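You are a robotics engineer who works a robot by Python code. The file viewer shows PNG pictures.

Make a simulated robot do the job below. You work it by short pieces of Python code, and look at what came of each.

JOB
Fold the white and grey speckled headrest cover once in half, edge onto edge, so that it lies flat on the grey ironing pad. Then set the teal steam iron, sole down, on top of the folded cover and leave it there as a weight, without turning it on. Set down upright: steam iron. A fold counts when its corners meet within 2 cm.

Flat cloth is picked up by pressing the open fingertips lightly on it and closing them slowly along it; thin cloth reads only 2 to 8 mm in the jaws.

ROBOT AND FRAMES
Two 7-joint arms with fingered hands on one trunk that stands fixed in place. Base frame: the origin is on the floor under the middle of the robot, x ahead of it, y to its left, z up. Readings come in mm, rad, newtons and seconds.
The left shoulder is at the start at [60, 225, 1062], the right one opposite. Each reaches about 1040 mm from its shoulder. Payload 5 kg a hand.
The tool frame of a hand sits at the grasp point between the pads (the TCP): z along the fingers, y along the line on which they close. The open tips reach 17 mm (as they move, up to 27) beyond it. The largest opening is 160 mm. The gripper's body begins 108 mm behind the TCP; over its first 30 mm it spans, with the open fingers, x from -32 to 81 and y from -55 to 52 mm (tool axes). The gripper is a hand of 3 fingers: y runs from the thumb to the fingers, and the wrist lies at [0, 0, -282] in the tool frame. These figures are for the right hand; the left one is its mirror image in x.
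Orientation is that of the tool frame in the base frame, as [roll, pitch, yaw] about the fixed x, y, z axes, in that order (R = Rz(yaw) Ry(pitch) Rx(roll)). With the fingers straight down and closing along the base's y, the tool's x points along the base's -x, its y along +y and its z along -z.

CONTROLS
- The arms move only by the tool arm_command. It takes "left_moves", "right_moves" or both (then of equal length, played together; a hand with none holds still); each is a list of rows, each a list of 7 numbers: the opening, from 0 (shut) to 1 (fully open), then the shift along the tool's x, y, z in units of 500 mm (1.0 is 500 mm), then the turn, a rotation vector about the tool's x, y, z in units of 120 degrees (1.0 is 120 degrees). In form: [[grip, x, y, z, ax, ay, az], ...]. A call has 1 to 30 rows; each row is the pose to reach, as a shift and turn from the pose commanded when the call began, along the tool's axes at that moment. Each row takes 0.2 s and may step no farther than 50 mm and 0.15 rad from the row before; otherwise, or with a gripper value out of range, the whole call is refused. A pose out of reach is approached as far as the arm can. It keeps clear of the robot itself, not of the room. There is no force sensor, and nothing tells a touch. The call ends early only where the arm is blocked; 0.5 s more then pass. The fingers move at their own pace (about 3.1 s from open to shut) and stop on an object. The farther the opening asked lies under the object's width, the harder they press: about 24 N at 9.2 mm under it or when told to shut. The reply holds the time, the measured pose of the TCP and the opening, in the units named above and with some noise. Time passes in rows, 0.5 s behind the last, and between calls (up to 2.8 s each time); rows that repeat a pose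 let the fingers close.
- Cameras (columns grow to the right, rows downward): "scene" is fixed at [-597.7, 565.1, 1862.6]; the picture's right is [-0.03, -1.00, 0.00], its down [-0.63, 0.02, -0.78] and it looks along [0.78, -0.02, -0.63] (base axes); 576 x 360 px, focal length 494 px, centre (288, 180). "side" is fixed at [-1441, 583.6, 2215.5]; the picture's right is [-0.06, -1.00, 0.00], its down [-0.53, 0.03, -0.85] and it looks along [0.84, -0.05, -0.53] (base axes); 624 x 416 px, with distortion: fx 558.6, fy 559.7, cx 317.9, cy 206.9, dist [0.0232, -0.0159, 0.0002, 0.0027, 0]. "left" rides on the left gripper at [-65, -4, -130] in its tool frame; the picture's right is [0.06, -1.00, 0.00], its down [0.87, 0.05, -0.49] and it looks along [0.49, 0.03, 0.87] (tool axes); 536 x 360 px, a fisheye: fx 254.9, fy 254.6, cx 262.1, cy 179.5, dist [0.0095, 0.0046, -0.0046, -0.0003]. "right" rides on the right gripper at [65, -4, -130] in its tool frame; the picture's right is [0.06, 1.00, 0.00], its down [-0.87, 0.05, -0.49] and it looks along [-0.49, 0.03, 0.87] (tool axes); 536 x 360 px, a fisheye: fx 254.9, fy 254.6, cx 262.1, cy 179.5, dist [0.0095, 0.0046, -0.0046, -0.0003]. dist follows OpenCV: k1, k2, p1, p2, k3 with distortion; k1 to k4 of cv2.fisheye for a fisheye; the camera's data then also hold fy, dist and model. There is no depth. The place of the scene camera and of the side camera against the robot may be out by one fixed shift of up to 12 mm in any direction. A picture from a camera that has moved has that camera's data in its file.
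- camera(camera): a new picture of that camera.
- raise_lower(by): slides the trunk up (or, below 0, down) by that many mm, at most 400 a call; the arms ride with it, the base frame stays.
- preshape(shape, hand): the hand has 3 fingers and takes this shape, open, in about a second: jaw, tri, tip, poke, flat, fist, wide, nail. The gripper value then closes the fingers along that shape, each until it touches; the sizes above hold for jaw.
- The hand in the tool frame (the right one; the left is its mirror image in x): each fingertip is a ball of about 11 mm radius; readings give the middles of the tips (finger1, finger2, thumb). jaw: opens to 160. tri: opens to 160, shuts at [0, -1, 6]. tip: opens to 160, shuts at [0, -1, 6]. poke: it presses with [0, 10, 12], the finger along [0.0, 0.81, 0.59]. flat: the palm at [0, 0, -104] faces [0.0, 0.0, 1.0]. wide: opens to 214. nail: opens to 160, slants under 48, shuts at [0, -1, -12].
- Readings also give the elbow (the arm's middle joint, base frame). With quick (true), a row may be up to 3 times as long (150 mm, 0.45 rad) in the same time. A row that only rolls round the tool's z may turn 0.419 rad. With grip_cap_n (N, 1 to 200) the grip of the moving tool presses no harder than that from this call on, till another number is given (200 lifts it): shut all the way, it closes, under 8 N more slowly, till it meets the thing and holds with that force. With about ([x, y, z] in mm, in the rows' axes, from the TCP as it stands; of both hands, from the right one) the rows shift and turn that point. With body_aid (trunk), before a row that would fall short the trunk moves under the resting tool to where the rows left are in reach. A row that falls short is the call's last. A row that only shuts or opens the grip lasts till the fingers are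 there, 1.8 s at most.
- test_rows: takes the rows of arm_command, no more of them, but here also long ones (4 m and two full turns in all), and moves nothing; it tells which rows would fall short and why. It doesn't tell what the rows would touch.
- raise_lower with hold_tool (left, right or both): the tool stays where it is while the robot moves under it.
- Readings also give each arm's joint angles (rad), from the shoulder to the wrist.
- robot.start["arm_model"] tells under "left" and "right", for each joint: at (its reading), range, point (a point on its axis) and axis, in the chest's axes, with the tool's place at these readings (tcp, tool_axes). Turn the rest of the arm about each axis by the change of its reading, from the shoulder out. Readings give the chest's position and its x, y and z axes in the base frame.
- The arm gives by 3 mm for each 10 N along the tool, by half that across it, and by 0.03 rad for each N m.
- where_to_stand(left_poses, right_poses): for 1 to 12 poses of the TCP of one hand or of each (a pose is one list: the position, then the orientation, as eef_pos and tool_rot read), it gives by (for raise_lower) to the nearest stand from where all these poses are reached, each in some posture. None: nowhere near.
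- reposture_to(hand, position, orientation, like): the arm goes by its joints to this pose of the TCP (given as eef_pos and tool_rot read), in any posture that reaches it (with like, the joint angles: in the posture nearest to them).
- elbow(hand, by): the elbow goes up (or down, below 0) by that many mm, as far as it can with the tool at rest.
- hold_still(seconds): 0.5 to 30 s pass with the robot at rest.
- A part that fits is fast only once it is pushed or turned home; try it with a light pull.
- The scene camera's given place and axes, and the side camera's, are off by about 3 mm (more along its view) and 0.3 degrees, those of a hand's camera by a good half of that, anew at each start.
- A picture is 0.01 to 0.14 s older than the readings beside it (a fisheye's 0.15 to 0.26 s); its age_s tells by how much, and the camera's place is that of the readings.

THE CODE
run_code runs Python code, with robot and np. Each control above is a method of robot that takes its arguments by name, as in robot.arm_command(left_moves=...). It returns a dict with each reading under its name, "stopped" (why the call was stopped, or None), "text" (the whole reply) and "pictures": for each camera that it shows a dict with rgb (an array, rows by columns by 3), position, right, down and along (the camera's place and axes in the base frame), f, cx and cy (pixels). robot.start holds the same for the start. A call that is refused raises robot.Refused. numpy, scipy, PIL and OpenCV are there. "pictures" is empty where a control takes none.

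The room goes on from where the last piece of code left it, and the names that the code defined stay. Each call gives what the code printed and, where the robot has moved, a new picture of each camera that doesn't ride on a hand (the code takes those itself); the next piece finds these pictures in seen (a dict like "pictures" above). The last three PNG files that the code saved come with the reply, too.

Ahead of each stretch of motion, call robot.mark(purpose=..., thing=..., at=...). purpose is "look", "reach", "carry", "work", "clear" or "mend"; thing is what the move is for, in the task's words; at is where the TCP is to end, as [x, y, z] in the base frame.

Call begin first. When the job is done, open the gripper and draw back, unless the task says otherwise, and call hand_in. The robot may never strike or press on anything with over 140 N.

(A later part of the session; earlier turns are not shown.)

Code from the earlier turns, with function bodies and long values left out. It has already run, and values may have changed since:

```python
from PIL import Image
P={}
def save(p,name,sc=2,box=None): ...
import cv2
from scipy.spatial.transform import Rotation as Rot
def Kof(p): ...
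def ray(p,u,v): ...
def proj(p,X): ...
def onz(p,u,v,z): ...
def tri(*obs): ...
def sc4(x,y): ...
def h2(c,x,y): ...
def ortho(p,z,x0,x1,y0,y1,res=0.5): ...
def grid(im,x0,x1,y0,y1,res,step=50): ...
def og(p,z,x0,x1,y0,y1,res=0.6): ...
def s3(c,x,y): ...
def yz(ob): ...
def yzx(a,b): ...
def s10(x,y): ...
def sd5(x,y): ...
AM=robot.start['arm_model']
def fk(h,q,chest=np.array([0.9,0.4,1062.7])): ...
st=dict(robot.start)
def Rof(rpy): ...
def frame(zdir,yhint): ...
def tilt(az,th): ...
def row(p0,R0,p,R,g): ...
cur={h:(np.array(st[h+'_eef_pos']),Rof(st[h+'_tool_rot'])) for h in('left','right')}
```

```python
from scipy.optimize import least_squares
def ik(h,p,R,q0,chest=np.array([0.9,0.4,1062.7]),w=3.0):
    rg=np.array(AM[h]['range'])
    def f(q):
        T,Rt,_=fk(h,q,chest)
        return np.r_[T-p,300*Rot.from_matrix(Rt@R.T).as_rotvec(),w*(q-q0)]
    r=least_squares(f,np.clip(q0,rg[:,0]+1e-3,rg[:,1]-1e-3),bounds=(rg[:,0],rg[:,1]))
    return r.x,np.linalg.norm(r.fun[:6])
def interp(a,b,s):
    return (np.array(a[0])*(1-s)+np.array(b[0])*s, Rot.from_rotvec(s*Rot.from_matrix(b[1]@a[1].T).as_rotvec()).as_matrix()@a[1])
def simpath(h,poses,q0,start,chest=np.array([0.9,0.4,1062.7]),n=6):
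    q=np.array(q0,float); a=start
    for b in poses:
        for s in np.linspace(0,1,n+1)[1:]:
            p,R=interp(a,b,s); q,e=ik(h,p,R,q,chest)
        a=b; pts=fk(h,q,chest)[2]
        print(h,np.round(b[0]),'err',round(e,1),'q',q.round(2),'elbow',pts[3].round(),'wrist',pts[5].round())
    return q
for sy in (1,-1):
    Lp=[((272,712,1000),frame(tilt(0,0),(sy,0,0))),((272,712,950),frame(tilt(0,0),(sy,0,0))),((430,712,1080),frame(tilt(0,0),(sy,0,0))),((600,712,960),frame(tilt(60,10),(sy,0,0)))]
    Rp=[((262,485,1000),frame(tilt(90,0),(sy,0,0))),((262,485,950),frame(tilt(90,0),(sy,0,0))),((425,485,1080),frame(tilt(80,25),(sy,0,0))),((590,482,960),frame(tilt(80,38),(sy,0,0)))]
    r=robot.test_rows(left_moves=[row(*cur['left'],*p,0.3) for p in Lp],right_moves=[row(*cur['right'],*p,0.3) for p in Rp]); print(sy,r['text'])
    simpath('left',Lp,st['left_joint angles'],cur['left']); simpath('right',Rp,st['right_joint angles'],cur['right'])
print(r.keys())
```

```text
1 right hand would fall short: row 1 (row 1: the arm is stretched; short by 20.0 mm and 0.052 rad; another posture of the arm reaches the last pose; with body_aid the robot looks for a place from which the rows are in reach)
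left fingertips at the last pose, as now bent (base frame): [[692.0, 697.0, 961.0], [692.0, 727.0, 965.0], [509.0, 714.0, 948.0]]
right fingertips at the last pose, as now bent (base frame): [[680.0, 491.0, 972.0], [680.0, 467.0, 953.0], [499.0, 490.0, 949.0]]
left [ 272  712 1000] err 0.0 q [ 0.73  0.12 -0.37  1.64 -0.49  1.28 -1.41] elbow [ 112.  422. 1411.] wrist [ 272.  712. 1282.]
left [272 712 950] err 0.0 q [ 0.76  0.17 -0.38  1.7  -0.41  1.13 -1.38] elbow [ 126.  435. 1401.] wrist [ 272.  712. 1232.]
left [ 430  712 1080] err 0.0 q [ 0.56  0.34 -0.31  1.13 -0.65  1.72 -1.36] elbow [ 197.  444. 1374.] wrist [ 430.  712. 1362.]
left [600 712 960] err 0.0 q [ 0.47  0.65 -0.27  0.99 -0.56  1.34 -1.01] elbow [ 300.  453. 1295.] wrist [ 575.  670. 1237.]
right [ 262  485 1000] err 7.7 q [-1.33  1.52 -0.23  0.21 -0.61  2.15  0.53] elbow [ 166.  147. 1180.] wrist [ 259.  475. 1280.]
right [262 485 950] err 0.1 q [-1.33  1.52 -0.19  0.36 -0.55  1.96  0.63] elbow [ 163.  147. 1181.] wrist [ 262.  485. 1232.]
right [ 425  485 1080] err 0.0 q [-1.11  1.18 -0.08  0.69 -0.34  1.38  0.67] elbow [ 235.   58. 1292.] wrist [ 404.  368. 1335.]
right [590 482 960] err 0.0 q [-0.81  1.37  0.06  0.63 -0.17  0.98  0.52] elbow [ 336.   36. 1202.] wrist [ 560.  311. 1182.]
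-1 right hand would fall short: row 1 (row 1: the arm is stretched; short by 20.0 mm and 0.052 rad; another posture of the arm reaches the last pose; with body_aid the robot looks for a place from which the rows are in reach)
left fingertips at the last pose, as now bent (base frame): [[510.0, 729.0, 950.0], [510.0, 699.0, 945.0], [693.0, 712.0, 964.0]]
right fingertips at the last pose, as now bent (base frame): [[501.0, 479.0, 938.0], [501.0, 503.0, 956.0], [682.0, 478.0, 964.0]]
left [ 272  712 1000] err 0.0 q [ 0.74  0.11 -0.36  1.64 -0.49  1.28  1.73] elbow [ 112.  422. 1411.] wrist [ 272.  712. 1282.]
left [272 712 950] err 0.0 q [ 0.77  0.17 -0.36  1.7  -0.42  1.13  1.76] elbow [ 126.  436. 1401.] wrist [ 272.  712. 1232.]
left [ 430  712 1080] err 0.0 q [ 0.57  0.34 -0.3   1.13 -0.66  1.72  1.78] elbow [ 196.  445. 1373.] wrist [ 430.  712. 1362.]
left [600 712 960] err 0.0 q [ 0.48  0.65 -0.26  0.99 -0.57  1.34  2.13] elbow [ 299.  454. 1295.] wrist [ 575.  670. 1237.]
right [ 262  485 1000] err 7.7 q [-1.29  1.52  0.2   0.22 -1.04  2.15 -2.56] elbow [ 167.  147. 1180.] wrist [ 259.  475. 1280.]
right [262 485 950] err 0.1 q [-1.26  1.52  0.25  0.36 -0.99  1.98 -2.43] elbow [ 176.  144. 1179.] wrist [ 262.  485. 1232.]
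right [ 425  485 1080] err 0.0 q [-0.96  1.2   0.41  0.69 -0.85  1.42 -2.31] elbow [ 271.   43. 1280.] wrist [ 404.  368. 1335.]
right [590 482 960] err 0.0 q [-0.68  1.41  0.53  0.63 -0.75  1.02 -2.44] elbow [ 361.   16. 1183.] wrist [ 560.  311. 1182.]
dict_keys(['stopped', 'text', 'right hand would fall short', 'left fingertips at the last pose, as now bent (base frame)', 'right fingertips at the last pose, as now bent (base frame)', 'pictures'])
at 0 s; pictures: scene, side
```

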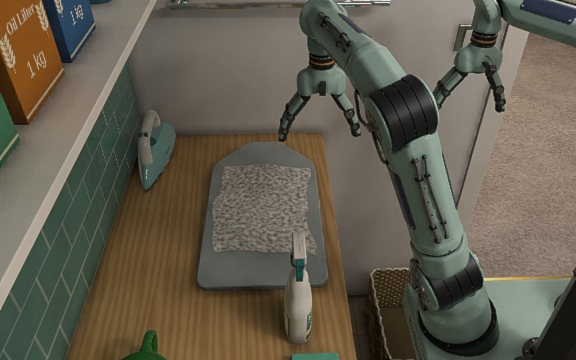

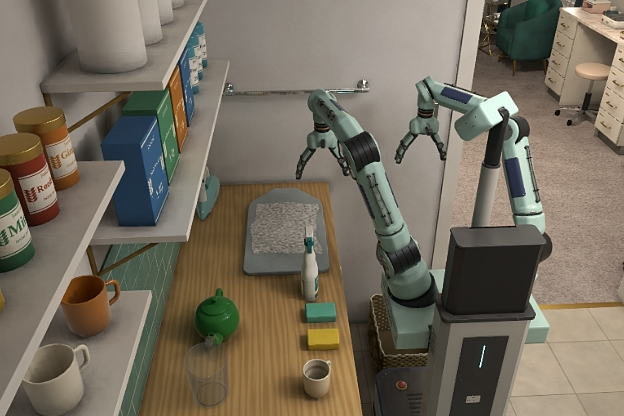

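```python
def segd(a,b,c,d):
    s=np.linspace(0,1,40)[:,None]; A=a+(b-a)*s; C=c+(d-c)*s
    return np.min(np.linalg.norm(A[:,None]-C[None],axis=2))
def gap(ql,qr,chest):
    Tl,_,pl=fk('left',ql,chest); Tr,_,pr=fk('right',qr,chest)
    Ls=[(pl[0],pl[1]),(pl[1],pl[3]),(pl[3],pl[5]),(pl[5],Tl)]; Rs=[(pr[1],pr[3]),(pr[3],pr[5]),(pr[5],Tr)]
    return np.array([[segd(*a,*b) for b in Rs] for a in Ls]).round()
for dz in (0,70,130):
  ch=np.array([0.9,0.4,1062.7+dz])
  for sy in (1,):
    Lp=[((272,712,1000),frame(tilt(0,0),(sy,0,0))),((272,712,950),frame(tilt(0,0),(sy,0,0)))]
    Rp=[((262,480,1000),frame(tilt(90,6),(sy,0,0))),((262,485,950),frame(tilt(90,2),(sy,0,0)))]
    ql=simpath('left',Lp,st['left_joint angles'],cur['left'],ch); qr=simpath('right',Rp,st['right_joint angles'],cur['right'],ch)
    print(dz,gap(ql,qr,ch))
    sh=lambda p:(np.array(p[0])-[0,0,dz],p[1])
    Lp+=[((430,712,1080),frame(tilt(0,0),(sy,0,0))),((600,712,960),frame(tilt(60,10),(sy,0,0)))]
    Rp+=[((425,485,1080),frame(tilt(80,25),(sy,0,0))),((590,482,960),frame(tilt(80,38),(sy,0,0)))]
    r=robot.test_rows(left_moves=[row(*cur['left'],*sh(p),0.3) for p in Lp],right_moves=[row(*cur['right'],*sh(p),0.3) for p in Rp]); print(dz,r['text'].split('\n')[0])
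def pose6(p,R): return list(map(float,p))+list(map(float,Rot.from_matrix(R).as_euler('xyz')))
print(robot.where_to_stand(left_poses=[pose6(*p) for p in Lp],right_poses=[pose6(*p) for p in Rp])['text'])
```

```text
left [ 272  712 1000] err 0.0 q [ 0.73  0.12 -0.37  1.64 -0.49  1.28 -1.41] elbow [ 112.  422. 1411.] wrist [ 272.  712. 1282.]
left [272 712 950] err 0.0 q [ 0.76  0.17 -0.38  1.7  -0.41  1.13 -1.38] elbow [ 126.  435. 1401.] wrist [ 272.  712. 1232.]
right [ 262  480 1000] err 0.1 q [-1.35  1.29 -0.19  0.69 -0.4   1.69  0.73] elbow [ 153.  112. 1265.] wrist [ 262.  450. 1280.]
right [262 485 950] err 0.0 q [-1.35  1.42 -0.21  0.56 -0.43  1.77  0.71] elbow [ 157.  136. 1217.] wrist [ 262.  475. 1232.]
0 [[202. 196. 325.]
 [177. 118. 197.]
 [353. 144. 144.]
 [587. 237. 227.]]
0 every row is in reach
left [ 272  712 1000] err 0.0 q [ 0.84  0.19 -0.29  1.73 -0.41  1.08 -1.35] elbow [ 127.  444. 1465.] wrist [ 272.  712. 1282.]
left [272 712 950] err 0.0 q [ 0.87  0.26 -0.29  1.77 -0.35  0.94 -1.33] elbow [ 143.  462. 1449.] wrist [ 272.  712. 1232.]
right [ 262  480 1000] err 0.0 q [-1.36  1.31 -0.2   0.85 -0.28  1.45  0.81] elbow [ 150.  117. 1329.] wrist [ 262.  451. 1280.]
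right [262 485 950] err 0.0 q [-1.36  1.45 -0.22  0.71 -0.32  1.54  0.79] elbow [ 154.  140. 1279.] wrist [ 262.  475. 1232.]
70 [[193. 179. 324.]
 [174. 113. 206.]
 [365. 165. 165.]
 [586. 237. 227.]]
70 every row is in reach
left [ 272  712 1000] err 0.0 q [ 0.98  0.27 -0.16  1.78 -0.39  0.92 -1.28] elbow [ 136.  470. 1504.] wrist [ 272.  712. 1282.]
left [272 712 950] err 0.0 q [ 1.    0.35 -0.16  1.8  -0.35  0.79 -1.25] elbow [ 150.  491. 1483.] wrist [ 272.  712. 1232.]
right [ 262  480 1000] err 0.0 q [-1.37  1.36 -0.22  0.93 -0.2   1.3   0.84] elbow [ 149.  126. 1372.] wrist [ 262.  451. 1280.]
right [262 485 950] err 0.0 q [-1.36  1.5  -0.23  0.77 -0.24  1.4   0.83] elbow [ 153.  148. 1317.] wrist [ 262.  475. 1232.]
130 [[173. 157. 322.]
 [163. 111. 219.]
 [381. 183. 183.]
 [583. 237. 227.]]
130 every row is in reach
by: None
at 0 s; pictures: scene, side
```

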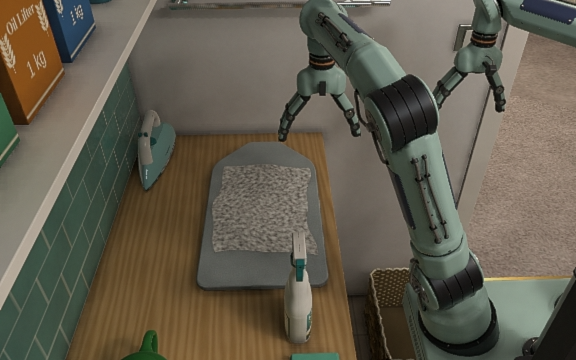

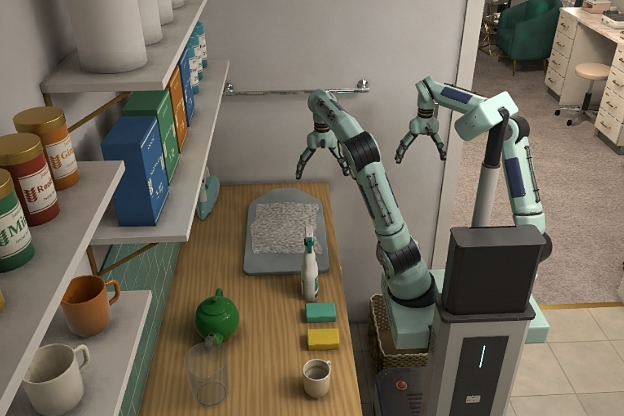

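```python
for sy in (1,-1):
 for xr in (262,240,220,200,180):
    Lp=[((272,712,1000),frame(tilt(0,0),(sy,0,0))),((272,712,950),frame(tilt(0,0),(sy,0,0))),((272,712,950),frame(tilt(0,0),(sy,0,0)))]
    Rp=[((300,470,1000),frame(tilt(90,6),(sy,0,0))),((262,485,950),frame(tilt(90,2),(sy,0,0))),((xr,485,950),frame(tilt(90,2),(sy,0,0)))]
    r=robot.test_rows(left_moves=[row(*cur['left'],*p,0.3) for p in Lp],right_moves=[row(*cur['right'],*p,0.3) for p in Rp]); print(sy,xr,r['text'].split('\n')[0])
r=robot.test_rows(right_moves=[row(*cur['right'],cur['left'][0],cur['left'][1],0.3)]); print(r['text'])
for i in range(3):
    print(robot.where_to_stand(right_poses=[pose6(*Rp[i])])['text'])
```

```text
1 262 every row is in reach
1 240 every row is in reach
1 220 every row is in reach
1 200 every row is in reach
1 180 every row is in reach
-1 262 every row is in reach
-1 240 every row is in reach
-1 220 every row is in reach
-1 200 every row is in reach
-1 180 every row is in reach
right hand would fall short: row 1 (row 1: the arm is stretched; short by 193.0 mm and 0.0 rad; no clear posture reaches the last pose from here; with body_aid the robot looks for a place from which the rows are in reach)
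right fingertips at the last pose, as now bent (base frame): [[406.0, 551.0, 1173.0], [436.0, 551.0, 1173.0], [421.0, 369.0, 1175.0]]
by: 100.0
by: None
by: 100.0
at 0 s; pictures: scene, side
```

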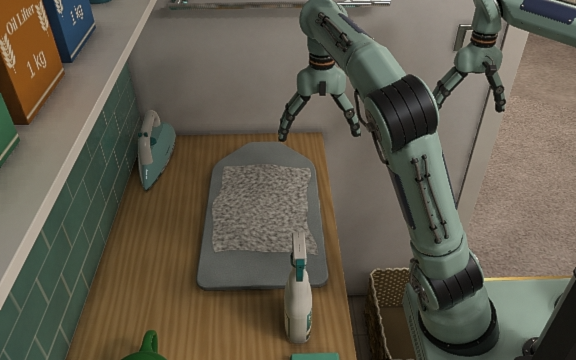

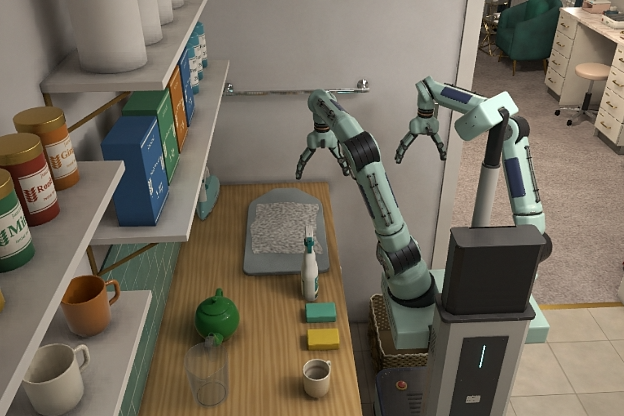

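```python
def read(n=6):
    rs=[robot.camera(camera='scene') for i in range(n)]
    out={}
    for h in('left','right'):
        if h+'_eef_pos' not in rs[0]: return rs[0]
        out[h]=dict(p=np.mean([r[h+'_eef_pos'] for r in rs],0),sd=np.std([r[h+'_eef_pos'] for r in rs],0),
            R=Rot.from_euler('xyz',[r[h+'_tool_rot'] for r in rs]).mean().as_matrix(),
            gap=np.mean([r[h+'_finger_gap'] for r in rs]),tips=np.mean([r[h+'_fingertips'] for r in rs],0),
            q=np.mean([r[h+'_joint angles'] for r in rs],0),elbow=np.mean([r[h+'_elbow'] for r in rs],0))
    out['chest']=np.mean([r['chest position'] for r in rs],0); out['t']=rs[-1]['t']
    return out
S=read()
print(S if 'left' in S else S.keys())
dz=115; ch=np.array([0.9,0.4,1062.7+dz]); sy=-1
Lp=[((290,700,1030),frame(tilt(0,0),(sy,0,0))),((284,706,958),frame(tilt(0,0),(sy,0,0))),((305,706,953),frame(tilt(0,0),(sy,0,0)))]
Rp=[((290,480,1030),frame(tilt(90,10),(sy,0,0))),((272,494,958),frame(tilt(90,1),(sy,0,0))),((292,494,953),frame(tilt(90,2),(sy,0,0)))]
ql=simpath('left',Lp,st['left_joint angles'],cur['left'],ch); qr=simpath('right',Rp,st['right_joint angles'],cur['right'],ch)
print(gap(ql,qr,ch))
sh=lambda p:(np.array(p[0])-[0,0,dz],p[1])
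Lp+=[((430,706,1070),frame(tilt(0,0),(sy,0,0))),((565,706,965),frame(tilt(60,0),(sy,0,0)))]
Rp+=[((420,494,1070),frame(tilt(90,22),(sy,0,0))),((552,490,965),frame(tilt(90,36),(sy,0,0)))]
r=robot.test_rows(left_moves=[row(*cur['left'],*sh(p),0.3) for p in Lp],right_moves=[row(*cur['right'],*sh(p),0.3) for p in Rp]); print(dz,r['text'].split('\n')[0])
ql=simpath('left',Lp[3:],ql,Lp[2],ch); qr=simpath('right',Rp[3:],qr,Rp[2],ch)
```

```text
dict_keys(['stopped', 'text', 'taken', 'pictures'])
left [ 290  700 1030] err 0.0 q [ 0.75  0.21 -0.35  1.75 -0.39  1.03  1.84] elbow [ 140.  444. 1508.] wrist [ 290.  700. 1312.]
left [284 706 958] err 0.0 q [ 0.82  0.33 -0.34  1.79 -0.28  0.84  1.84] elbow [ 164.  473. 1479.] wrist [ 284.  706. 1240.]
left [305 706 953] err 0.0 q [ 0.79  0.36 -0.34  1.76 -0.29  0.85  1.87] elbow [ 175.  476. 1473.] wrist [ 305.  706. 1235.]
right [ 290  480 1030] err 0.1 q [-1.07  1.3   0.4   0.96 -0.87  1.34 -2.04] elbow [ 239.   84. 1367.] wrist [ 290.  431. 1307.]
right [272 494 958] err 0.0 q [-1.19  1.57  0.32  0.57 -0.93  1.63 -2.22] elbow [ 199.  143. 1272.] wrist [ 272.  489. 1240.]
right [292 494 953] err 0.0 q [-1.16  1.58  0.32  0.55 -0.92  1.61 -2.24] elbow [ 209.  140. 1267.] wrist [ 292.  484. 1235.]
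[[193. 185. 349.]
 [185. 148. 228.]
 [395. 166. 166.]
 [575. 222. 212.]]
115 every row is in reach
left [ 430  706 1070] err 0.0 q [ 0.59  0.39 -0.33  1.39 -0.48  1.31  1.94] elbow [ 210.  455. 1474.] wrist [ 430.  706. 1352.]
left [565 706 965] err 0.0 q [ 0.57  0.78 -0.29  1.   -0.44  1.34  2.03] elbow [ 316.  479. 1360.] wrist [ 565.  706. 1247.]
right [ 420  494 1070] err 0.0 q [-0.89  1.33  0.46  0.79 -0.84  1.26 -2.25] elbow [ 298.   55. 1347.] wrist [ 420.  388. 1331.]
right [552 490 965] err 0.0 q [-0.63  1.54  0.59  0.69 -0.76  0.94 -2.45] elbow [ 373.   22. 1246.] wrist [ 552.  324. 1193.]
at 0 s; pictures: scene, side
```

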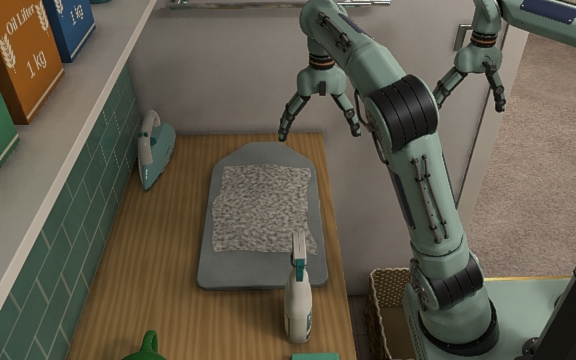

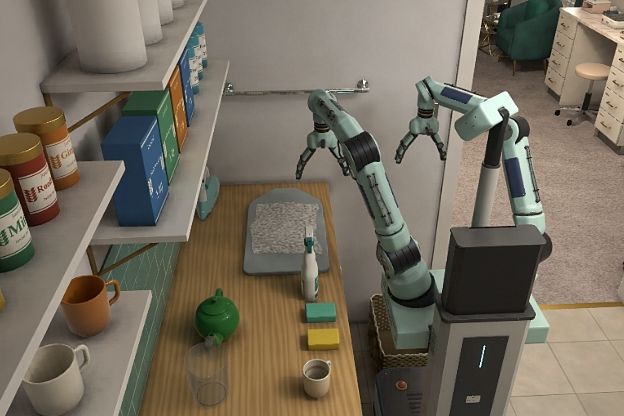

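```python
last=None
def show(r):
    global last; last=r
    print('t',r.get('t'),'stopped',r['stopped'],'chest',r.get('chest position'))
    for h in('left','right'):
        print(h,r[h+'_eef_pos'],r[h+'_tool_rot'],'gap',r[h+'_finger_gap'],'tips',r[h+'_fingertips'],'\n    q',r[h+'_joint angles'],'elbow',r[h+'_elbow'])
    extra=[l for l in r['text'].split('\n') if not l.startswith(('left_','right_','t:','chest','trunk'))]
    if extra: print(extra)
robot.mark(purpose='reach',thing='headrest cover',at=[284,706,958])
r=robot.raise_lower(by=115,hold_tool='both'); show(r)
for c in ('left','right'):
    ps=[robot.camera(camera=c)['pictures'][c] for i in range(5)]
    print([p['position'] for p in ps],[p['along'] for p in ps])
```

```text
t 2.3 stopped None chest [0.1, 0.7, 1178.0]
left [421.7, 462.2, 1179.3] [-3.142, 0.0, -3.141] gap 160.1 tips [[-15.2, 91.3, 6.2], [15.0, 90.7, 5.8], [0.0, -92.1, 4.4]] 
    q [0.377, -0.019, 0.042, 1.852, -0.763, 1.433, 0.934] elbow [89.2, 373.0, 1552.8]
right [528.1, 61.9, 1176.5] [3.14, 0.0, 3.14] gap 160.1 tips [[16.3, 90.0, 7.8], [-15.2, 90.3, 7.0], [-0.2, -92.6, 4.3]] 
    q [-0.656, 0.623, 0.009, 1.456, -0.74, 1.543, -1.246] elbow [269.2, -175.6, 1521.8]
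[array([ 486.1,  457.5, 1310. ]), array([ 486.1,  457.5, 1310. ]), array([ 486.1,  457.5, 1310. ]), array([ 486.1,  457.5, 1310. ]), array([ 486.1,  457.5, 1310. ])] [array([-0.4912,  0.0305, -0.8705]), array([-0.4912,  0.0305, -0.8705]), array([-0.4912,  0.0305, -0.8705]), array([-0.4912,  0.0305, -0.8705]), array([-0.4912,  0.0305, -0.8705])]
[array([ 463.2,   55.6, 1306.7]), array([ 463.2,   55.6, 1306.7]), array([ 463.2,   55.6, 1306.7]), array([ 463.2,   55.6, 1306.7]), array([ 463.2,   55.6, 1306.7])] [array([ 0.49  ,  0.0315, -0.8712]), array([ 0.49  ,  0.0315, -0.8712]), array([ 0.49  ,  0.0315, -0.8712]), array([ 0.49  ,  0.0315, -0.8712]), array([ 0.49  ,  0.0315, -0.8712])]
at 2 s; pictures: scene, side
```

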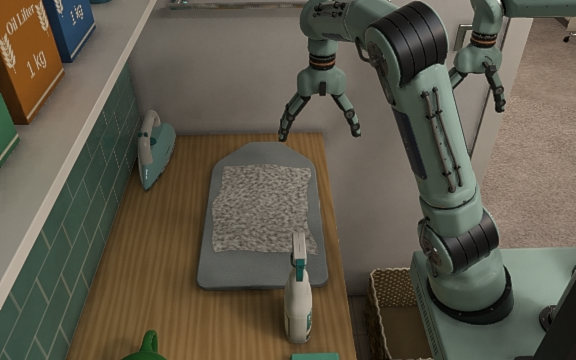

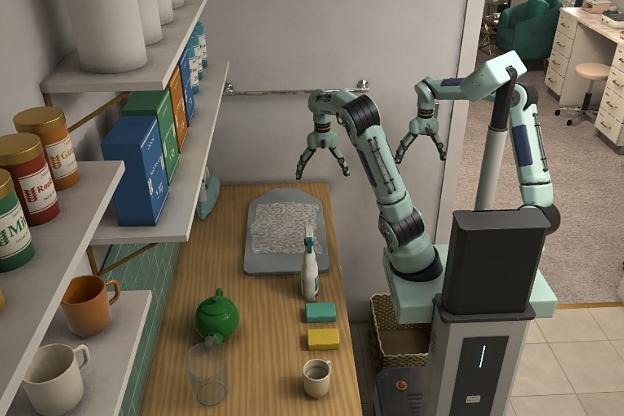

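```python
from scipy.interpolate import CubicSpline, PchipInterpolator
cmd={h:(np.array(last[h+'_eef_pos']),Rof(last[h+'_tool_rot'])) for h in('left','right')}
grip={'left':1.0,'right':1.0}
def ease(n):
    t=np.arange(1,n+1)/n
    a=0.3  # trapezoid
    v=1/(1-a)
    return np.where(t<a,v*t*t/(2*a),np.where(t>1-a,1-v*(1-t)**2/(2*a),v*(t-a/2)))
def path(h,wps,n,knots=None,s=None):
    # wps: list of (pos,R,grip); starts at commanded pose
    p0,R0=cmd[h]
    Ps=np.array([p0]+[w[0] for w in wps],float)
    Rv=np.array([np.zeros(3)]+[Rot.from_matrix(w[1]@R0.T).as_rotvec() for w in wps])
    G=np.array([grip[h]]+[w[2] for w in wps])
    if knots is None:
        d=np.linalg.norm(np.diff(Ps,axis=0),axis=1)+200*np.linalg.norm(np.diff(Rv,axis=0),axis=1)+1e-3
        knots=np.r_[0,np.cumsum(d)]/d.sum()
    s=ease(n) if s is None else s
    fp=PchipInterpolator(knots,Ps); fr=PchipInterpolator(knots,Rv)
    return [(fp(x),Rot.from_rotvec(fr(x)).as_matrix()@R0,float(np.interp(x,knots,G))) for x in s]
def torows(h,poses): return [[float(x) for x in row(*cmd[h],p,R,g)] for p,R,g in poses]
def go(left=None,right=None,test=False,**kw):
    a={}
    if left is not None: a['left_moves']=torows('left',left)
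    if right is not None: a['right_moves']=torows('right',right)
    if test:
        t=robot.test_rows(**a)['text'].split('\n'); print([x for x in t if 'fingertips' not in x]); return 'every row is in reach' in t[0]
    r=robot.arm_command(**a,**kw)
    for h,ps in(('left',left),('right',right)):
        if ps is not None:
            cmd[h]=(np.array(ps[-1][0]),ps[-1][1]); grip[h]=ps[-1][2]
    show(r)
    for h in('left','right'):
        print('  ',h,'meas-cmd',(np.array(r[h+'_eef_pos'])-cmd[h][0]).round(1),Rot.from_matrix(Rof(r[h+'_tool_rot'])@cmd[h][1].T).as_rotvec().round(3))
    return r
def cam(c): return robot.camera(camera=c)['pictures'][c]
def tipsw(r,h): return np.array(r[h+'_eef_pos'])+np.array(r[h+'_fingertips'])@Rof(r[h+'_tool_rot']).T
RD=frame(tilt(0,0),(-1,0,0))
L=path('left',[((288,702,1030),RD,0.25)],18)
Rr=path('right',[((295,470,1035),frame(tilt(90,12),(-1,0,0)),0.25)],18)
if go(L,Rr,test=True):
    robot.mark(purpose='reach',thing='headrest cover',at=[288,702,1030])
    r=go(L,Rr)
    ch=np.array(r['chest position'])
    print(gap(r['left_joint angles'],r['right_joint angles'],ch))
    P1={c:cam(c) for c in('left','right')}
    save(P1['left'],'l.png'); save(P1['right'],'r.png')
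```

```text
['every row is in reach']
t 6.4 stopped None chest [-0.1, 0.8, 1177.9]
left [288.4, 702.1, 1029.3] [3.14, -0.002, -1.572] gap 41.1 tips [[-14.9, 31.8, 6.3], [14.8, 31.1, 6.1], [-0.1, -31.3, 3.7]] 
    q [0.754, 0.218, -0.354, 1.744, -0.389, 1.037, 1.829] elbow [140.0, 446.0, 1508.6]
right [295.5, 468.7, 1035.4] [3.14, 0.211, -1.57] gap 39.4 tips [[15.2, 31.4, 6.9], [-14.8, 30.9, 7.7], [-0.3, -31.6, 4.9]] 
    q [-1.021, 1.246, 0.422, 1.066, -0.867, 1.25, -1.995] elbow [250.2, 69.1, 1382.8]
["left joints allow a turn about the tool's z of: [5.061, -1.222]", "right joints allow a turn about the tool's z of: [5.76, -1.047]"]
   left meas-cmd [ 0.4  0.1 -0.7] [-0.002  0.002 -0.001]
   right meas-cmd [ 0.5 -1.3  0.4] [0.002 0.002 0.001]
[[313. 273. 315.]
 [301. 184. 204.]
 [415. 204. 204.]
 [643. 293. 233.]]
at 6 s; pictures: scene, side, l.png, r.png
```

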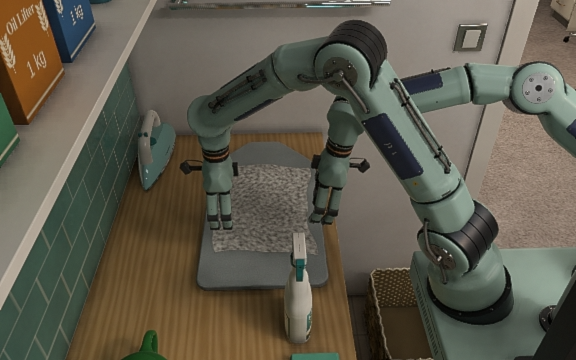

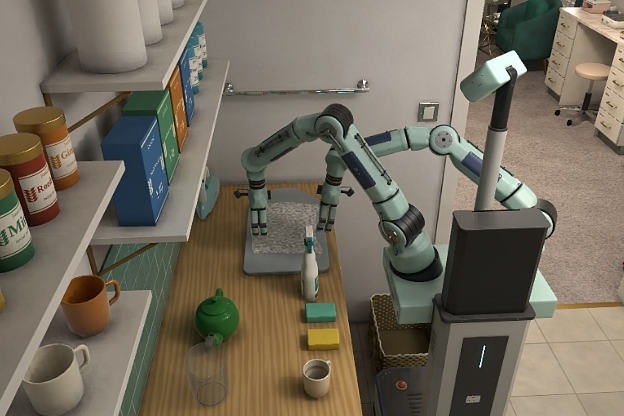

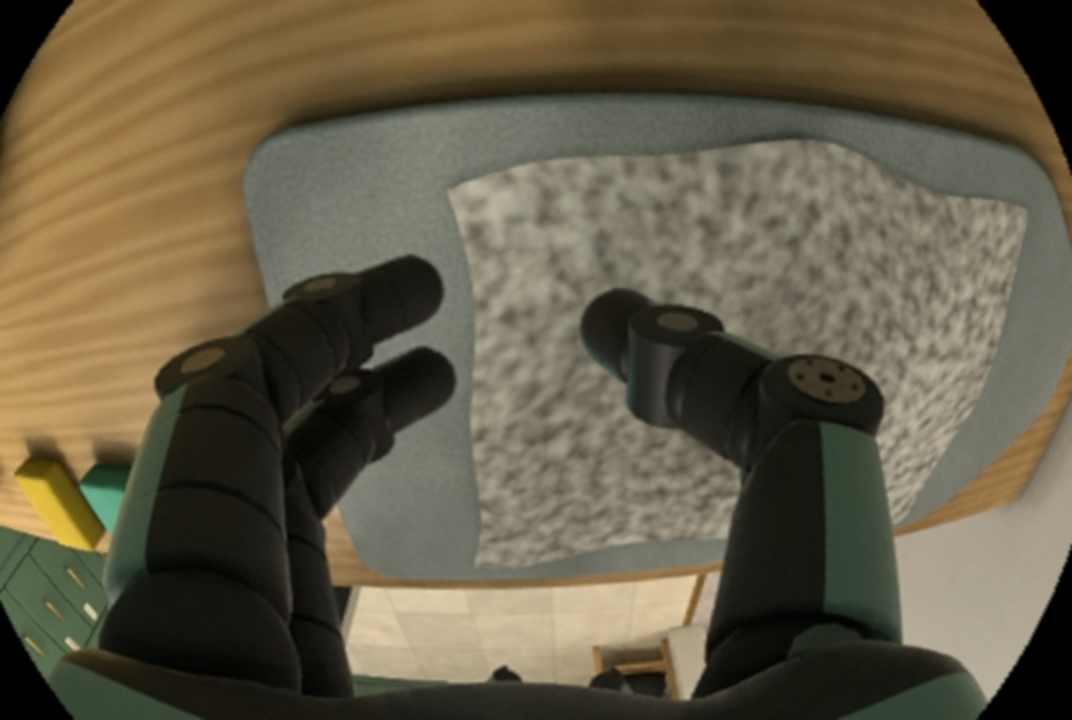

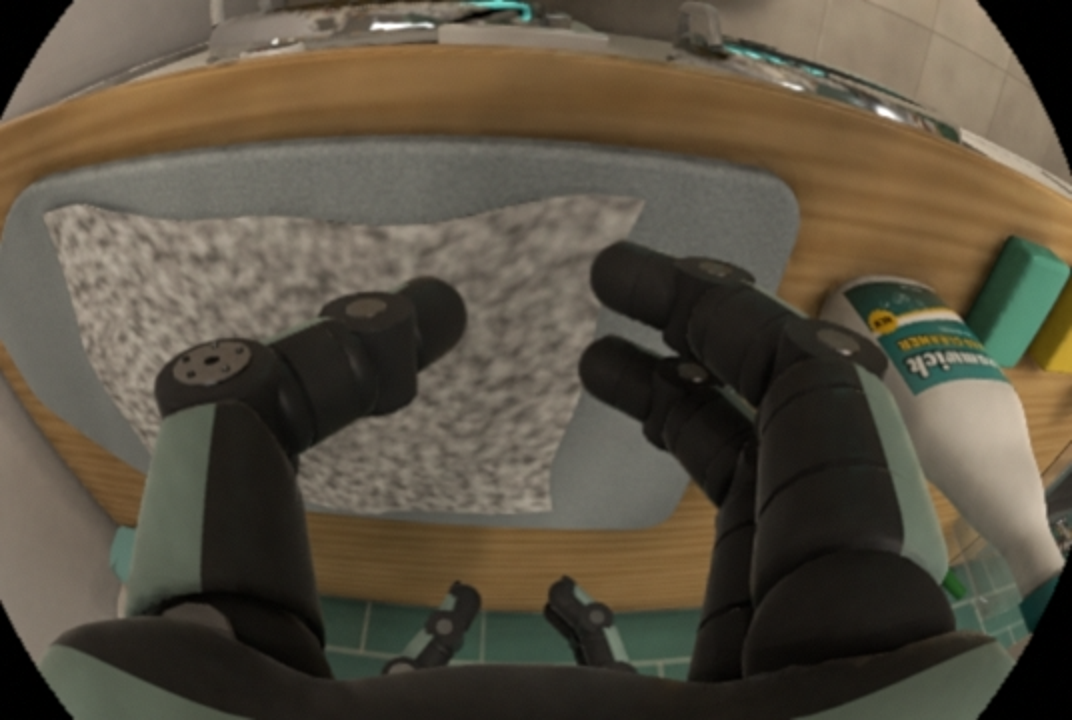

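```python
def q2(p,x,y): return (p,(x+.5)/2-.5,(y+.5)/2-.5)
print('NL',tri(q2(P1['left'],447,190),q2(P1['right'],551,511)))
print('NR',tri(q2(P1['left'],475,567),q2(P1['right'],645,201),q2(P['left'],525,394)))
print('FL',tri(q2(P1['left'],1027,209),q2(P['left'],173,12)))
print('FR',tri(q2(P1['right'],44,213),q2(P['right'],927,308)))
def gray(im): 
    g=cv2.cvtColor(im,cv2.COLOR_RGB2GRAY).astype(np.float32); return cv2.GaussianBlur(g,(0,0),2)-cv2.GaussianBlur(g,(0,0),14)
def match(pa,pb,x0,x1,y0,y1,zs=np.arange(926,950,1.0)):
    best=[]
    for z in zs:
        a=gray(ortho(pa,z,x0,x1,y0,y1,0.5)); b=gray(ortho(pb,z,x0-6,x1+6,y0,y1,0.5))
        m=cv2.matchTemplate(b,a,cv2.TM_CCOEFF_NORMED); best.append((round(float(m.max()),2),z,(12-int(m.argmax()))*0.5))
    return max(best)
for box in [(270,310,670,720),(280,320,480,520),(390,440,690,730),(400,450,500,540),(300,360,540,590)]:
    print(box,'L1-R1',match(P1['left'],P1['right'],*box),'L1-L0',match(P1['left'],P['left'],*box),'R1-L0',match(P1['right'],P['left'],*box))
B=(200,660,430,780)
Image.fromarray(og(P1['left'],938,*B,0.45)).save('a.png')
Image.fromarray(og(P1['right'],938,*B,0.45)).save('b.png')
```

```text
NL (array([257.7, 727.9, 933.8]), [2.0, 2.0])
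NR (array([239.2, 469.9, 932.1]), [1.9, 3.0, 2.5])
FL (array([609.3, 728.8, 935.3]), [0.6, 0.6])
FR (array([590.1, 465.1, 938.2]), [1.3, 1.3])
(270, 310, 670, 720) L1-R1 (0.96, np.float64(932.0), 4.0) L1-L0 (0.46, np.float64(937.0), 3.0) R1-L0 (0.62, np.float64(926.0), -6.0)
(280, 320, 480, 520) L1-R1 (0.96, np.float64(932.0), 4.5) L1-L0 (0.98, np.float64(936.0), 3.0) R1-L0 (0.75, np.float64(926.0), -6.0)
(390, 440, 690, 730) L1-R1 (0.95, np.float64(933.0), 4.0) L1-L0 (0.97, np.float64(937.0), 3.5) R1-L0 (0.96, np.float64(929.0), -6.0)
(400, 450, 500, 540) L1-R1 (0.32, np.float64(933.0), 4.0) L1-L0 (0.32, np.float64(936.0), 2.5) R1-L0 (0.72, np.float64(928.0), -6.0)
(300, 360, 540, 590) L1-R1 (0.42, np.float64(932.0), 5.0) L1-L0 (0.98, np.float64(936.0), 3.5) R1-L0 (0.32, np.float64(927.0), -6.0)
at 6 s; pictures: a.png, b.png
```

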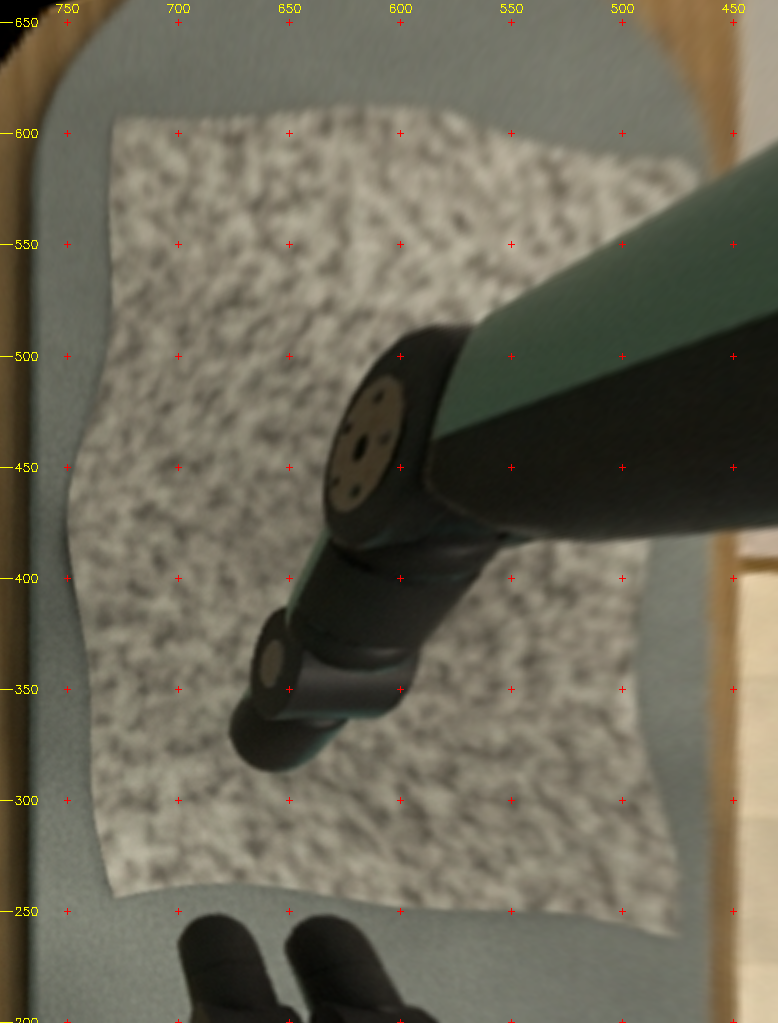

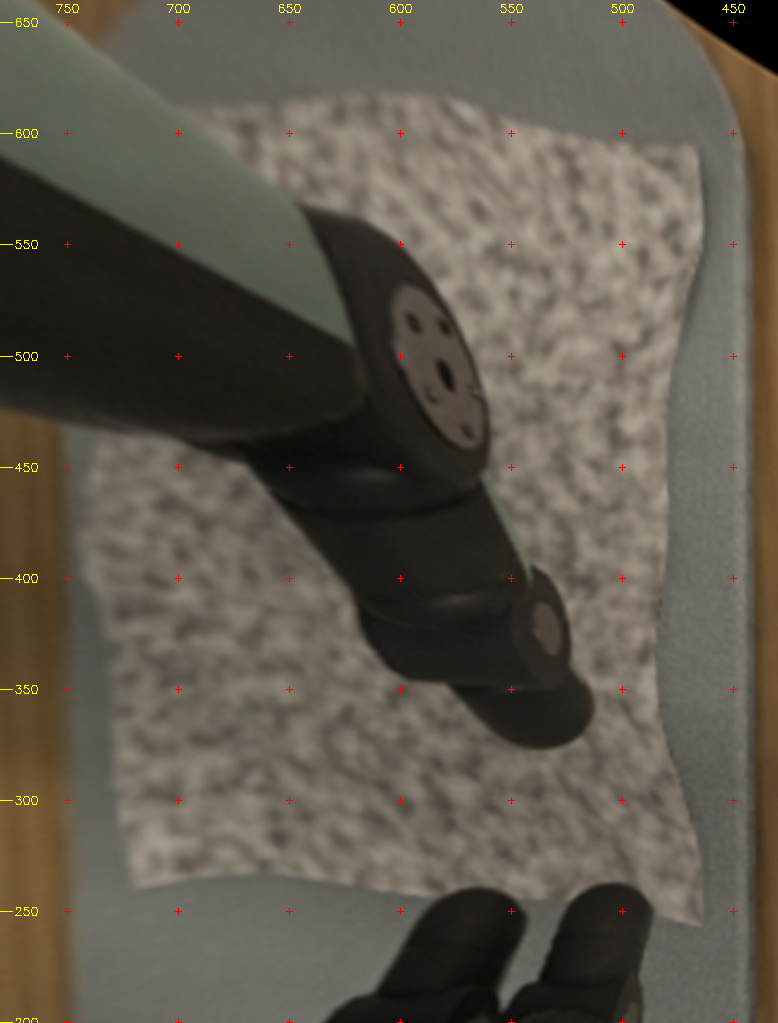

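```python
Ry=lambda d: Rot.from_euler('y',d,degrees=True).as_matrix()
RLp=Ry(2)@RD; RRp=Ry(2)@frame(tilt(90,1.5),(-1,0,0))
L=path('left',[((297,706,968),RLp,0.25),((298,706,948),RLp,0.25)],10,knots=[0,0.78,1])
Rr=path('right',[((285,493,968),Ry(2)@frame(tilt(90,2.5),(-1,0,0)),0.25),((284,494,948),RRp,0.25)],10,knots=[0,0.78,1])
for p in Rr: print(p[0].round(1))
if go(L,Rr,test=True):
    robot.mark(purpose='reach',thing='headrest cover',at=[298,706,948])
    r=go(L,Rr)
    ch=np.array(r['chest position'])
    print(gap(r['left_joint angles'],r['right_joint angles'],ch))
    print(tipsw(r,'left').round(1),tipsw(r,'right').round(1))
    P2={c:cam(c) for c in('left','right')}
    save(P2['left'],'l.png'); save(P2['right'],'r.png')
```

```text
[ 294.5  471.2 1033. ]
[ 293.2  474.5 1027.1]
[ 291.2  479.5 1017.2]
[ 289.2  484.6 1005. ]
[287.4 488.6 992.6]
[286.  491.4 980.1]
[285.  493.  967.5]
[284.3 493.8 956.7]
[284.1 494.  950.2]
[284. 494. 948.]
['every row is in reach']
t 8.7 stopped None chest [-0.1, 0.4, 1178.1]
left [297.9, 706.5, 950.5] [3.114, -0.004, -1.577] gap 40.7 tips [[-14.9, 31.8, 6.3], [14.8, 31.1, 6.1], [0.3, -32.2, 5.8]] 
    q [0.777, 0.374, -0.356, 1.751, -0.309, 0.867, 1.874] elbow [181.1, 476.9, 1471.1]
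right [283.2, 491.8, 950.9] [3.109, 0.025, -1.574] gap 40.2 tips [[15.2, 31.4, 6.9], [-14.8, 30.9, 7.7], [-0.1, -31.6, 4.8]] 
    q [-1.162, 1.604, 0.332, 0.511, -0.922, 1.655, -2.272] elbow [207.7, 139.5, 1256.1]
["left joints allow a turn about the tool's z of: [5.236, -1.571]", "right joints allow a turn about the tool's z of: [5.411, -0.698]"]
   left meas-cmd [-0.1  0.5  2.5] [-0.004 -0.007 -0.006]
   right meas-cmd [-0.8 -2.2  2.9] [-0.001 -0.002 -0.002]
[[187. 181. 350.]
 [181. 148. 228.]
 [397. 164. 164.]
 [575. 222. 214.]]
[[266.  721.6 945. ]
 [266.6 691.9 945.3]
 [329.9 706.  943.8]] [[251.5 476.9 944.6]
 [252.1 506.9 944.6]
 [314.6 491.9 945.1]]
at 9 s; pictures: scene, side, l.png, r.png
```

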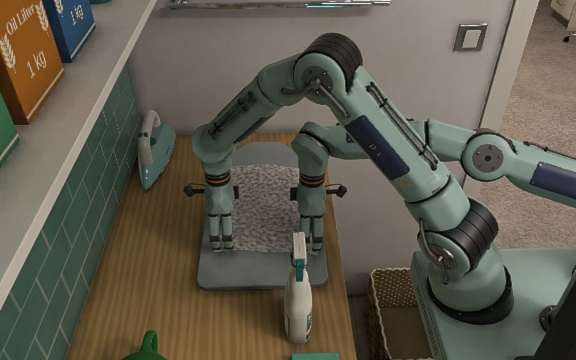

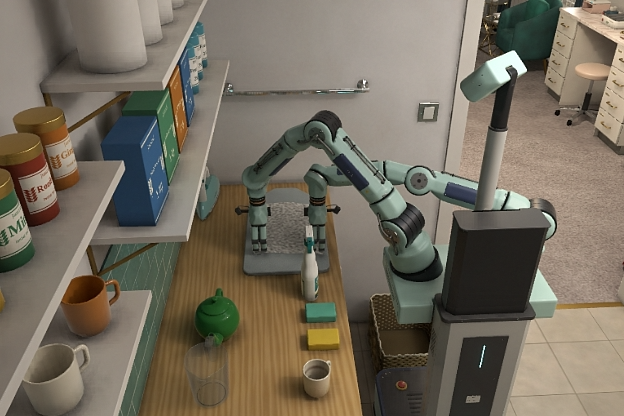

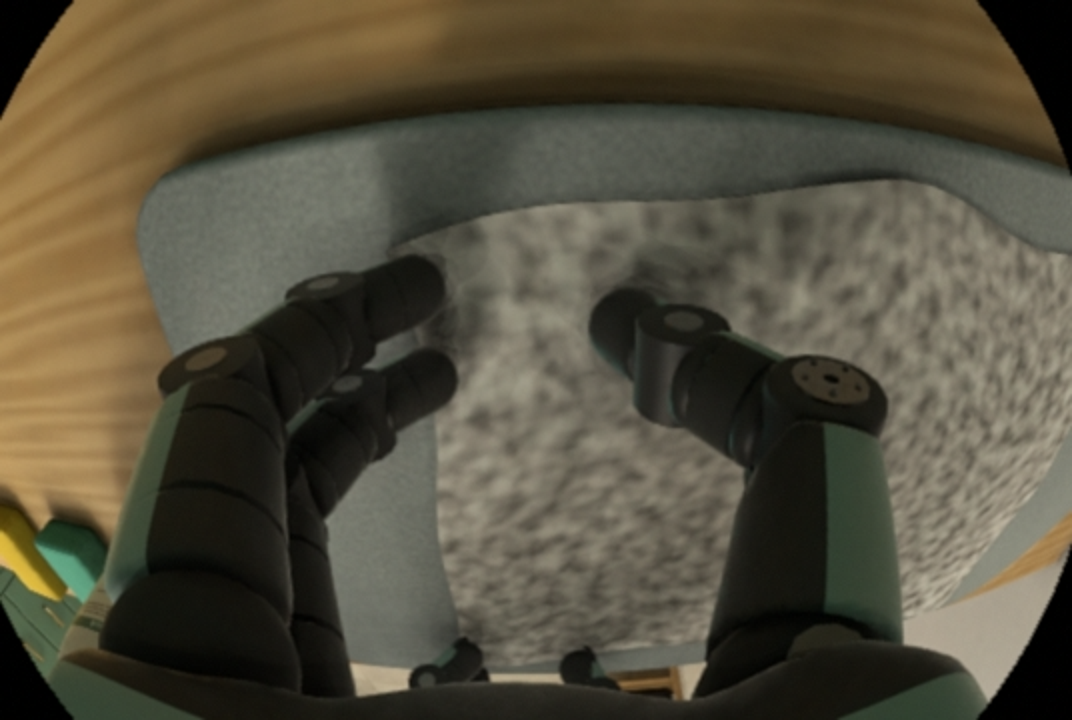

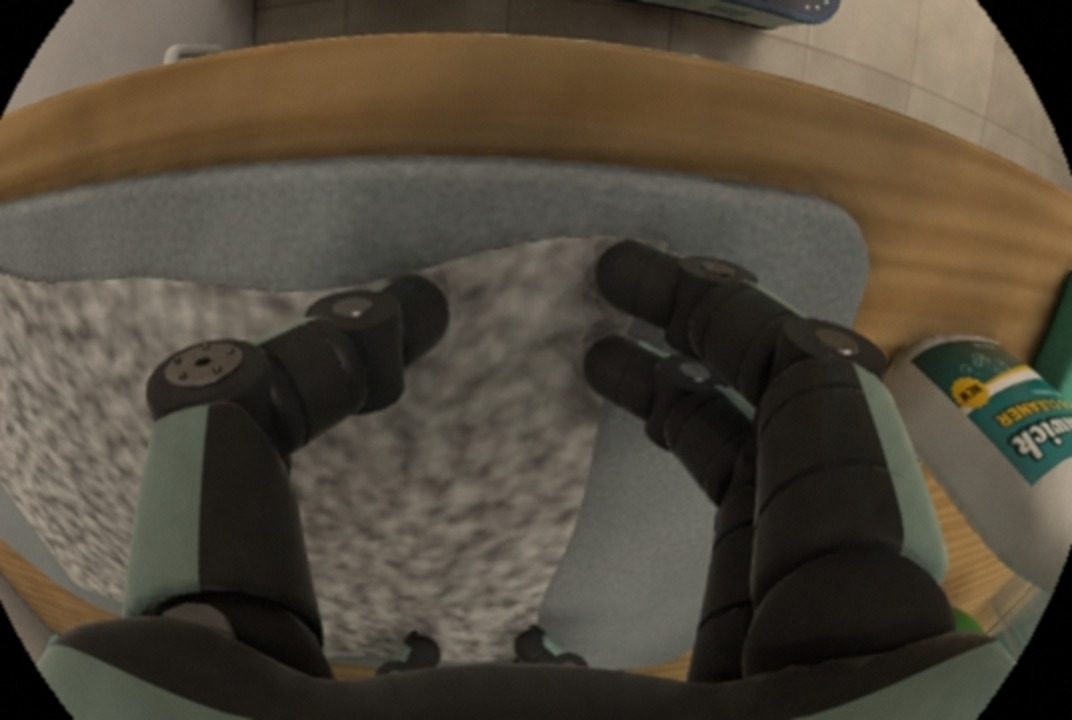

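```python
n=10
L=[(np.array([298+19*i/n,706,948.4]),RLp,0.25*(1-i/n)) for i in range(1,n+1)]
Rr=[(np.array([284+19*i/n,494+1.0*i/n,948.4]),RRp,0.25*(1-i/n)) for i in range(1,n+1)]
L+=[L[-1]]*2; Rr+=[Rr[-1]]*2
if go(L,Rr,test=True):
    robot.mark(purpose='work',thing='headrest cover',at=[317,706,948])
    r=go(L,Rr)
    print(tipsw(r,'left').round(1),tipsw(r,'right').round(1))
    P3={c:cam(c) for c in('left','right','scene')}
    save(P3['left'],'l.png'); save(P3['right'],'r.png'); save(P3['scene'],'s.png',6,(180,130,350,300))
```

```text
['every row is in reach']
t 11.5 stopped None chest [0.0, 0.8, 1177.9]
left [315.8, 707.6, 949.4] [3.111, -0.001, -1.575] gap 0.0 tips [[-15.1, 7.3, 5.4], [15.7, 7.5, 5.7], [-0.9, -8.6, 4.7]] 
    q [0.745, 0.394, -0.36, 1.719, -0.319, 0.887, 1.904] elbow [190.0, 478.2, 1464.0]
right [303.1, 494.6, 948.8] [3.108, 0.023, -1.572] gap 0.0 tips [[15.3, 6.1, 5.0], [-15.0, 6.9, 6.0], [-0.3, -7.6, 4.6]] 
    q [-1.171, 1.681, 0.305, 0.335, -0.942, 1.766, -2.384] elbow [201.7, 148.7, 1229.0]
["left joints allow a turn about the tool's z of: [5.411, -1.745]", "right joints allow a turn about the tool's z of: [5.411, -0.524]"]
   left meas-cmd [-1.2  1.6  1. ] [-0.001 -0.004 -0.004]
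   right meas-cmd [ 0.1 -0.4  0.4] [-0.003 -0.001 -0.   ]
[[308.4 722.7 944.2]
 [308.1 691.9 943.9]
 [324.3 708.5 944.4]] [[296.8 479.4 943.7]
 [296.  509.7 943.4]
 [310.5 495.  944. ]]
at 12 s; pictures: scene, side, l.png, r.png, s.png
```

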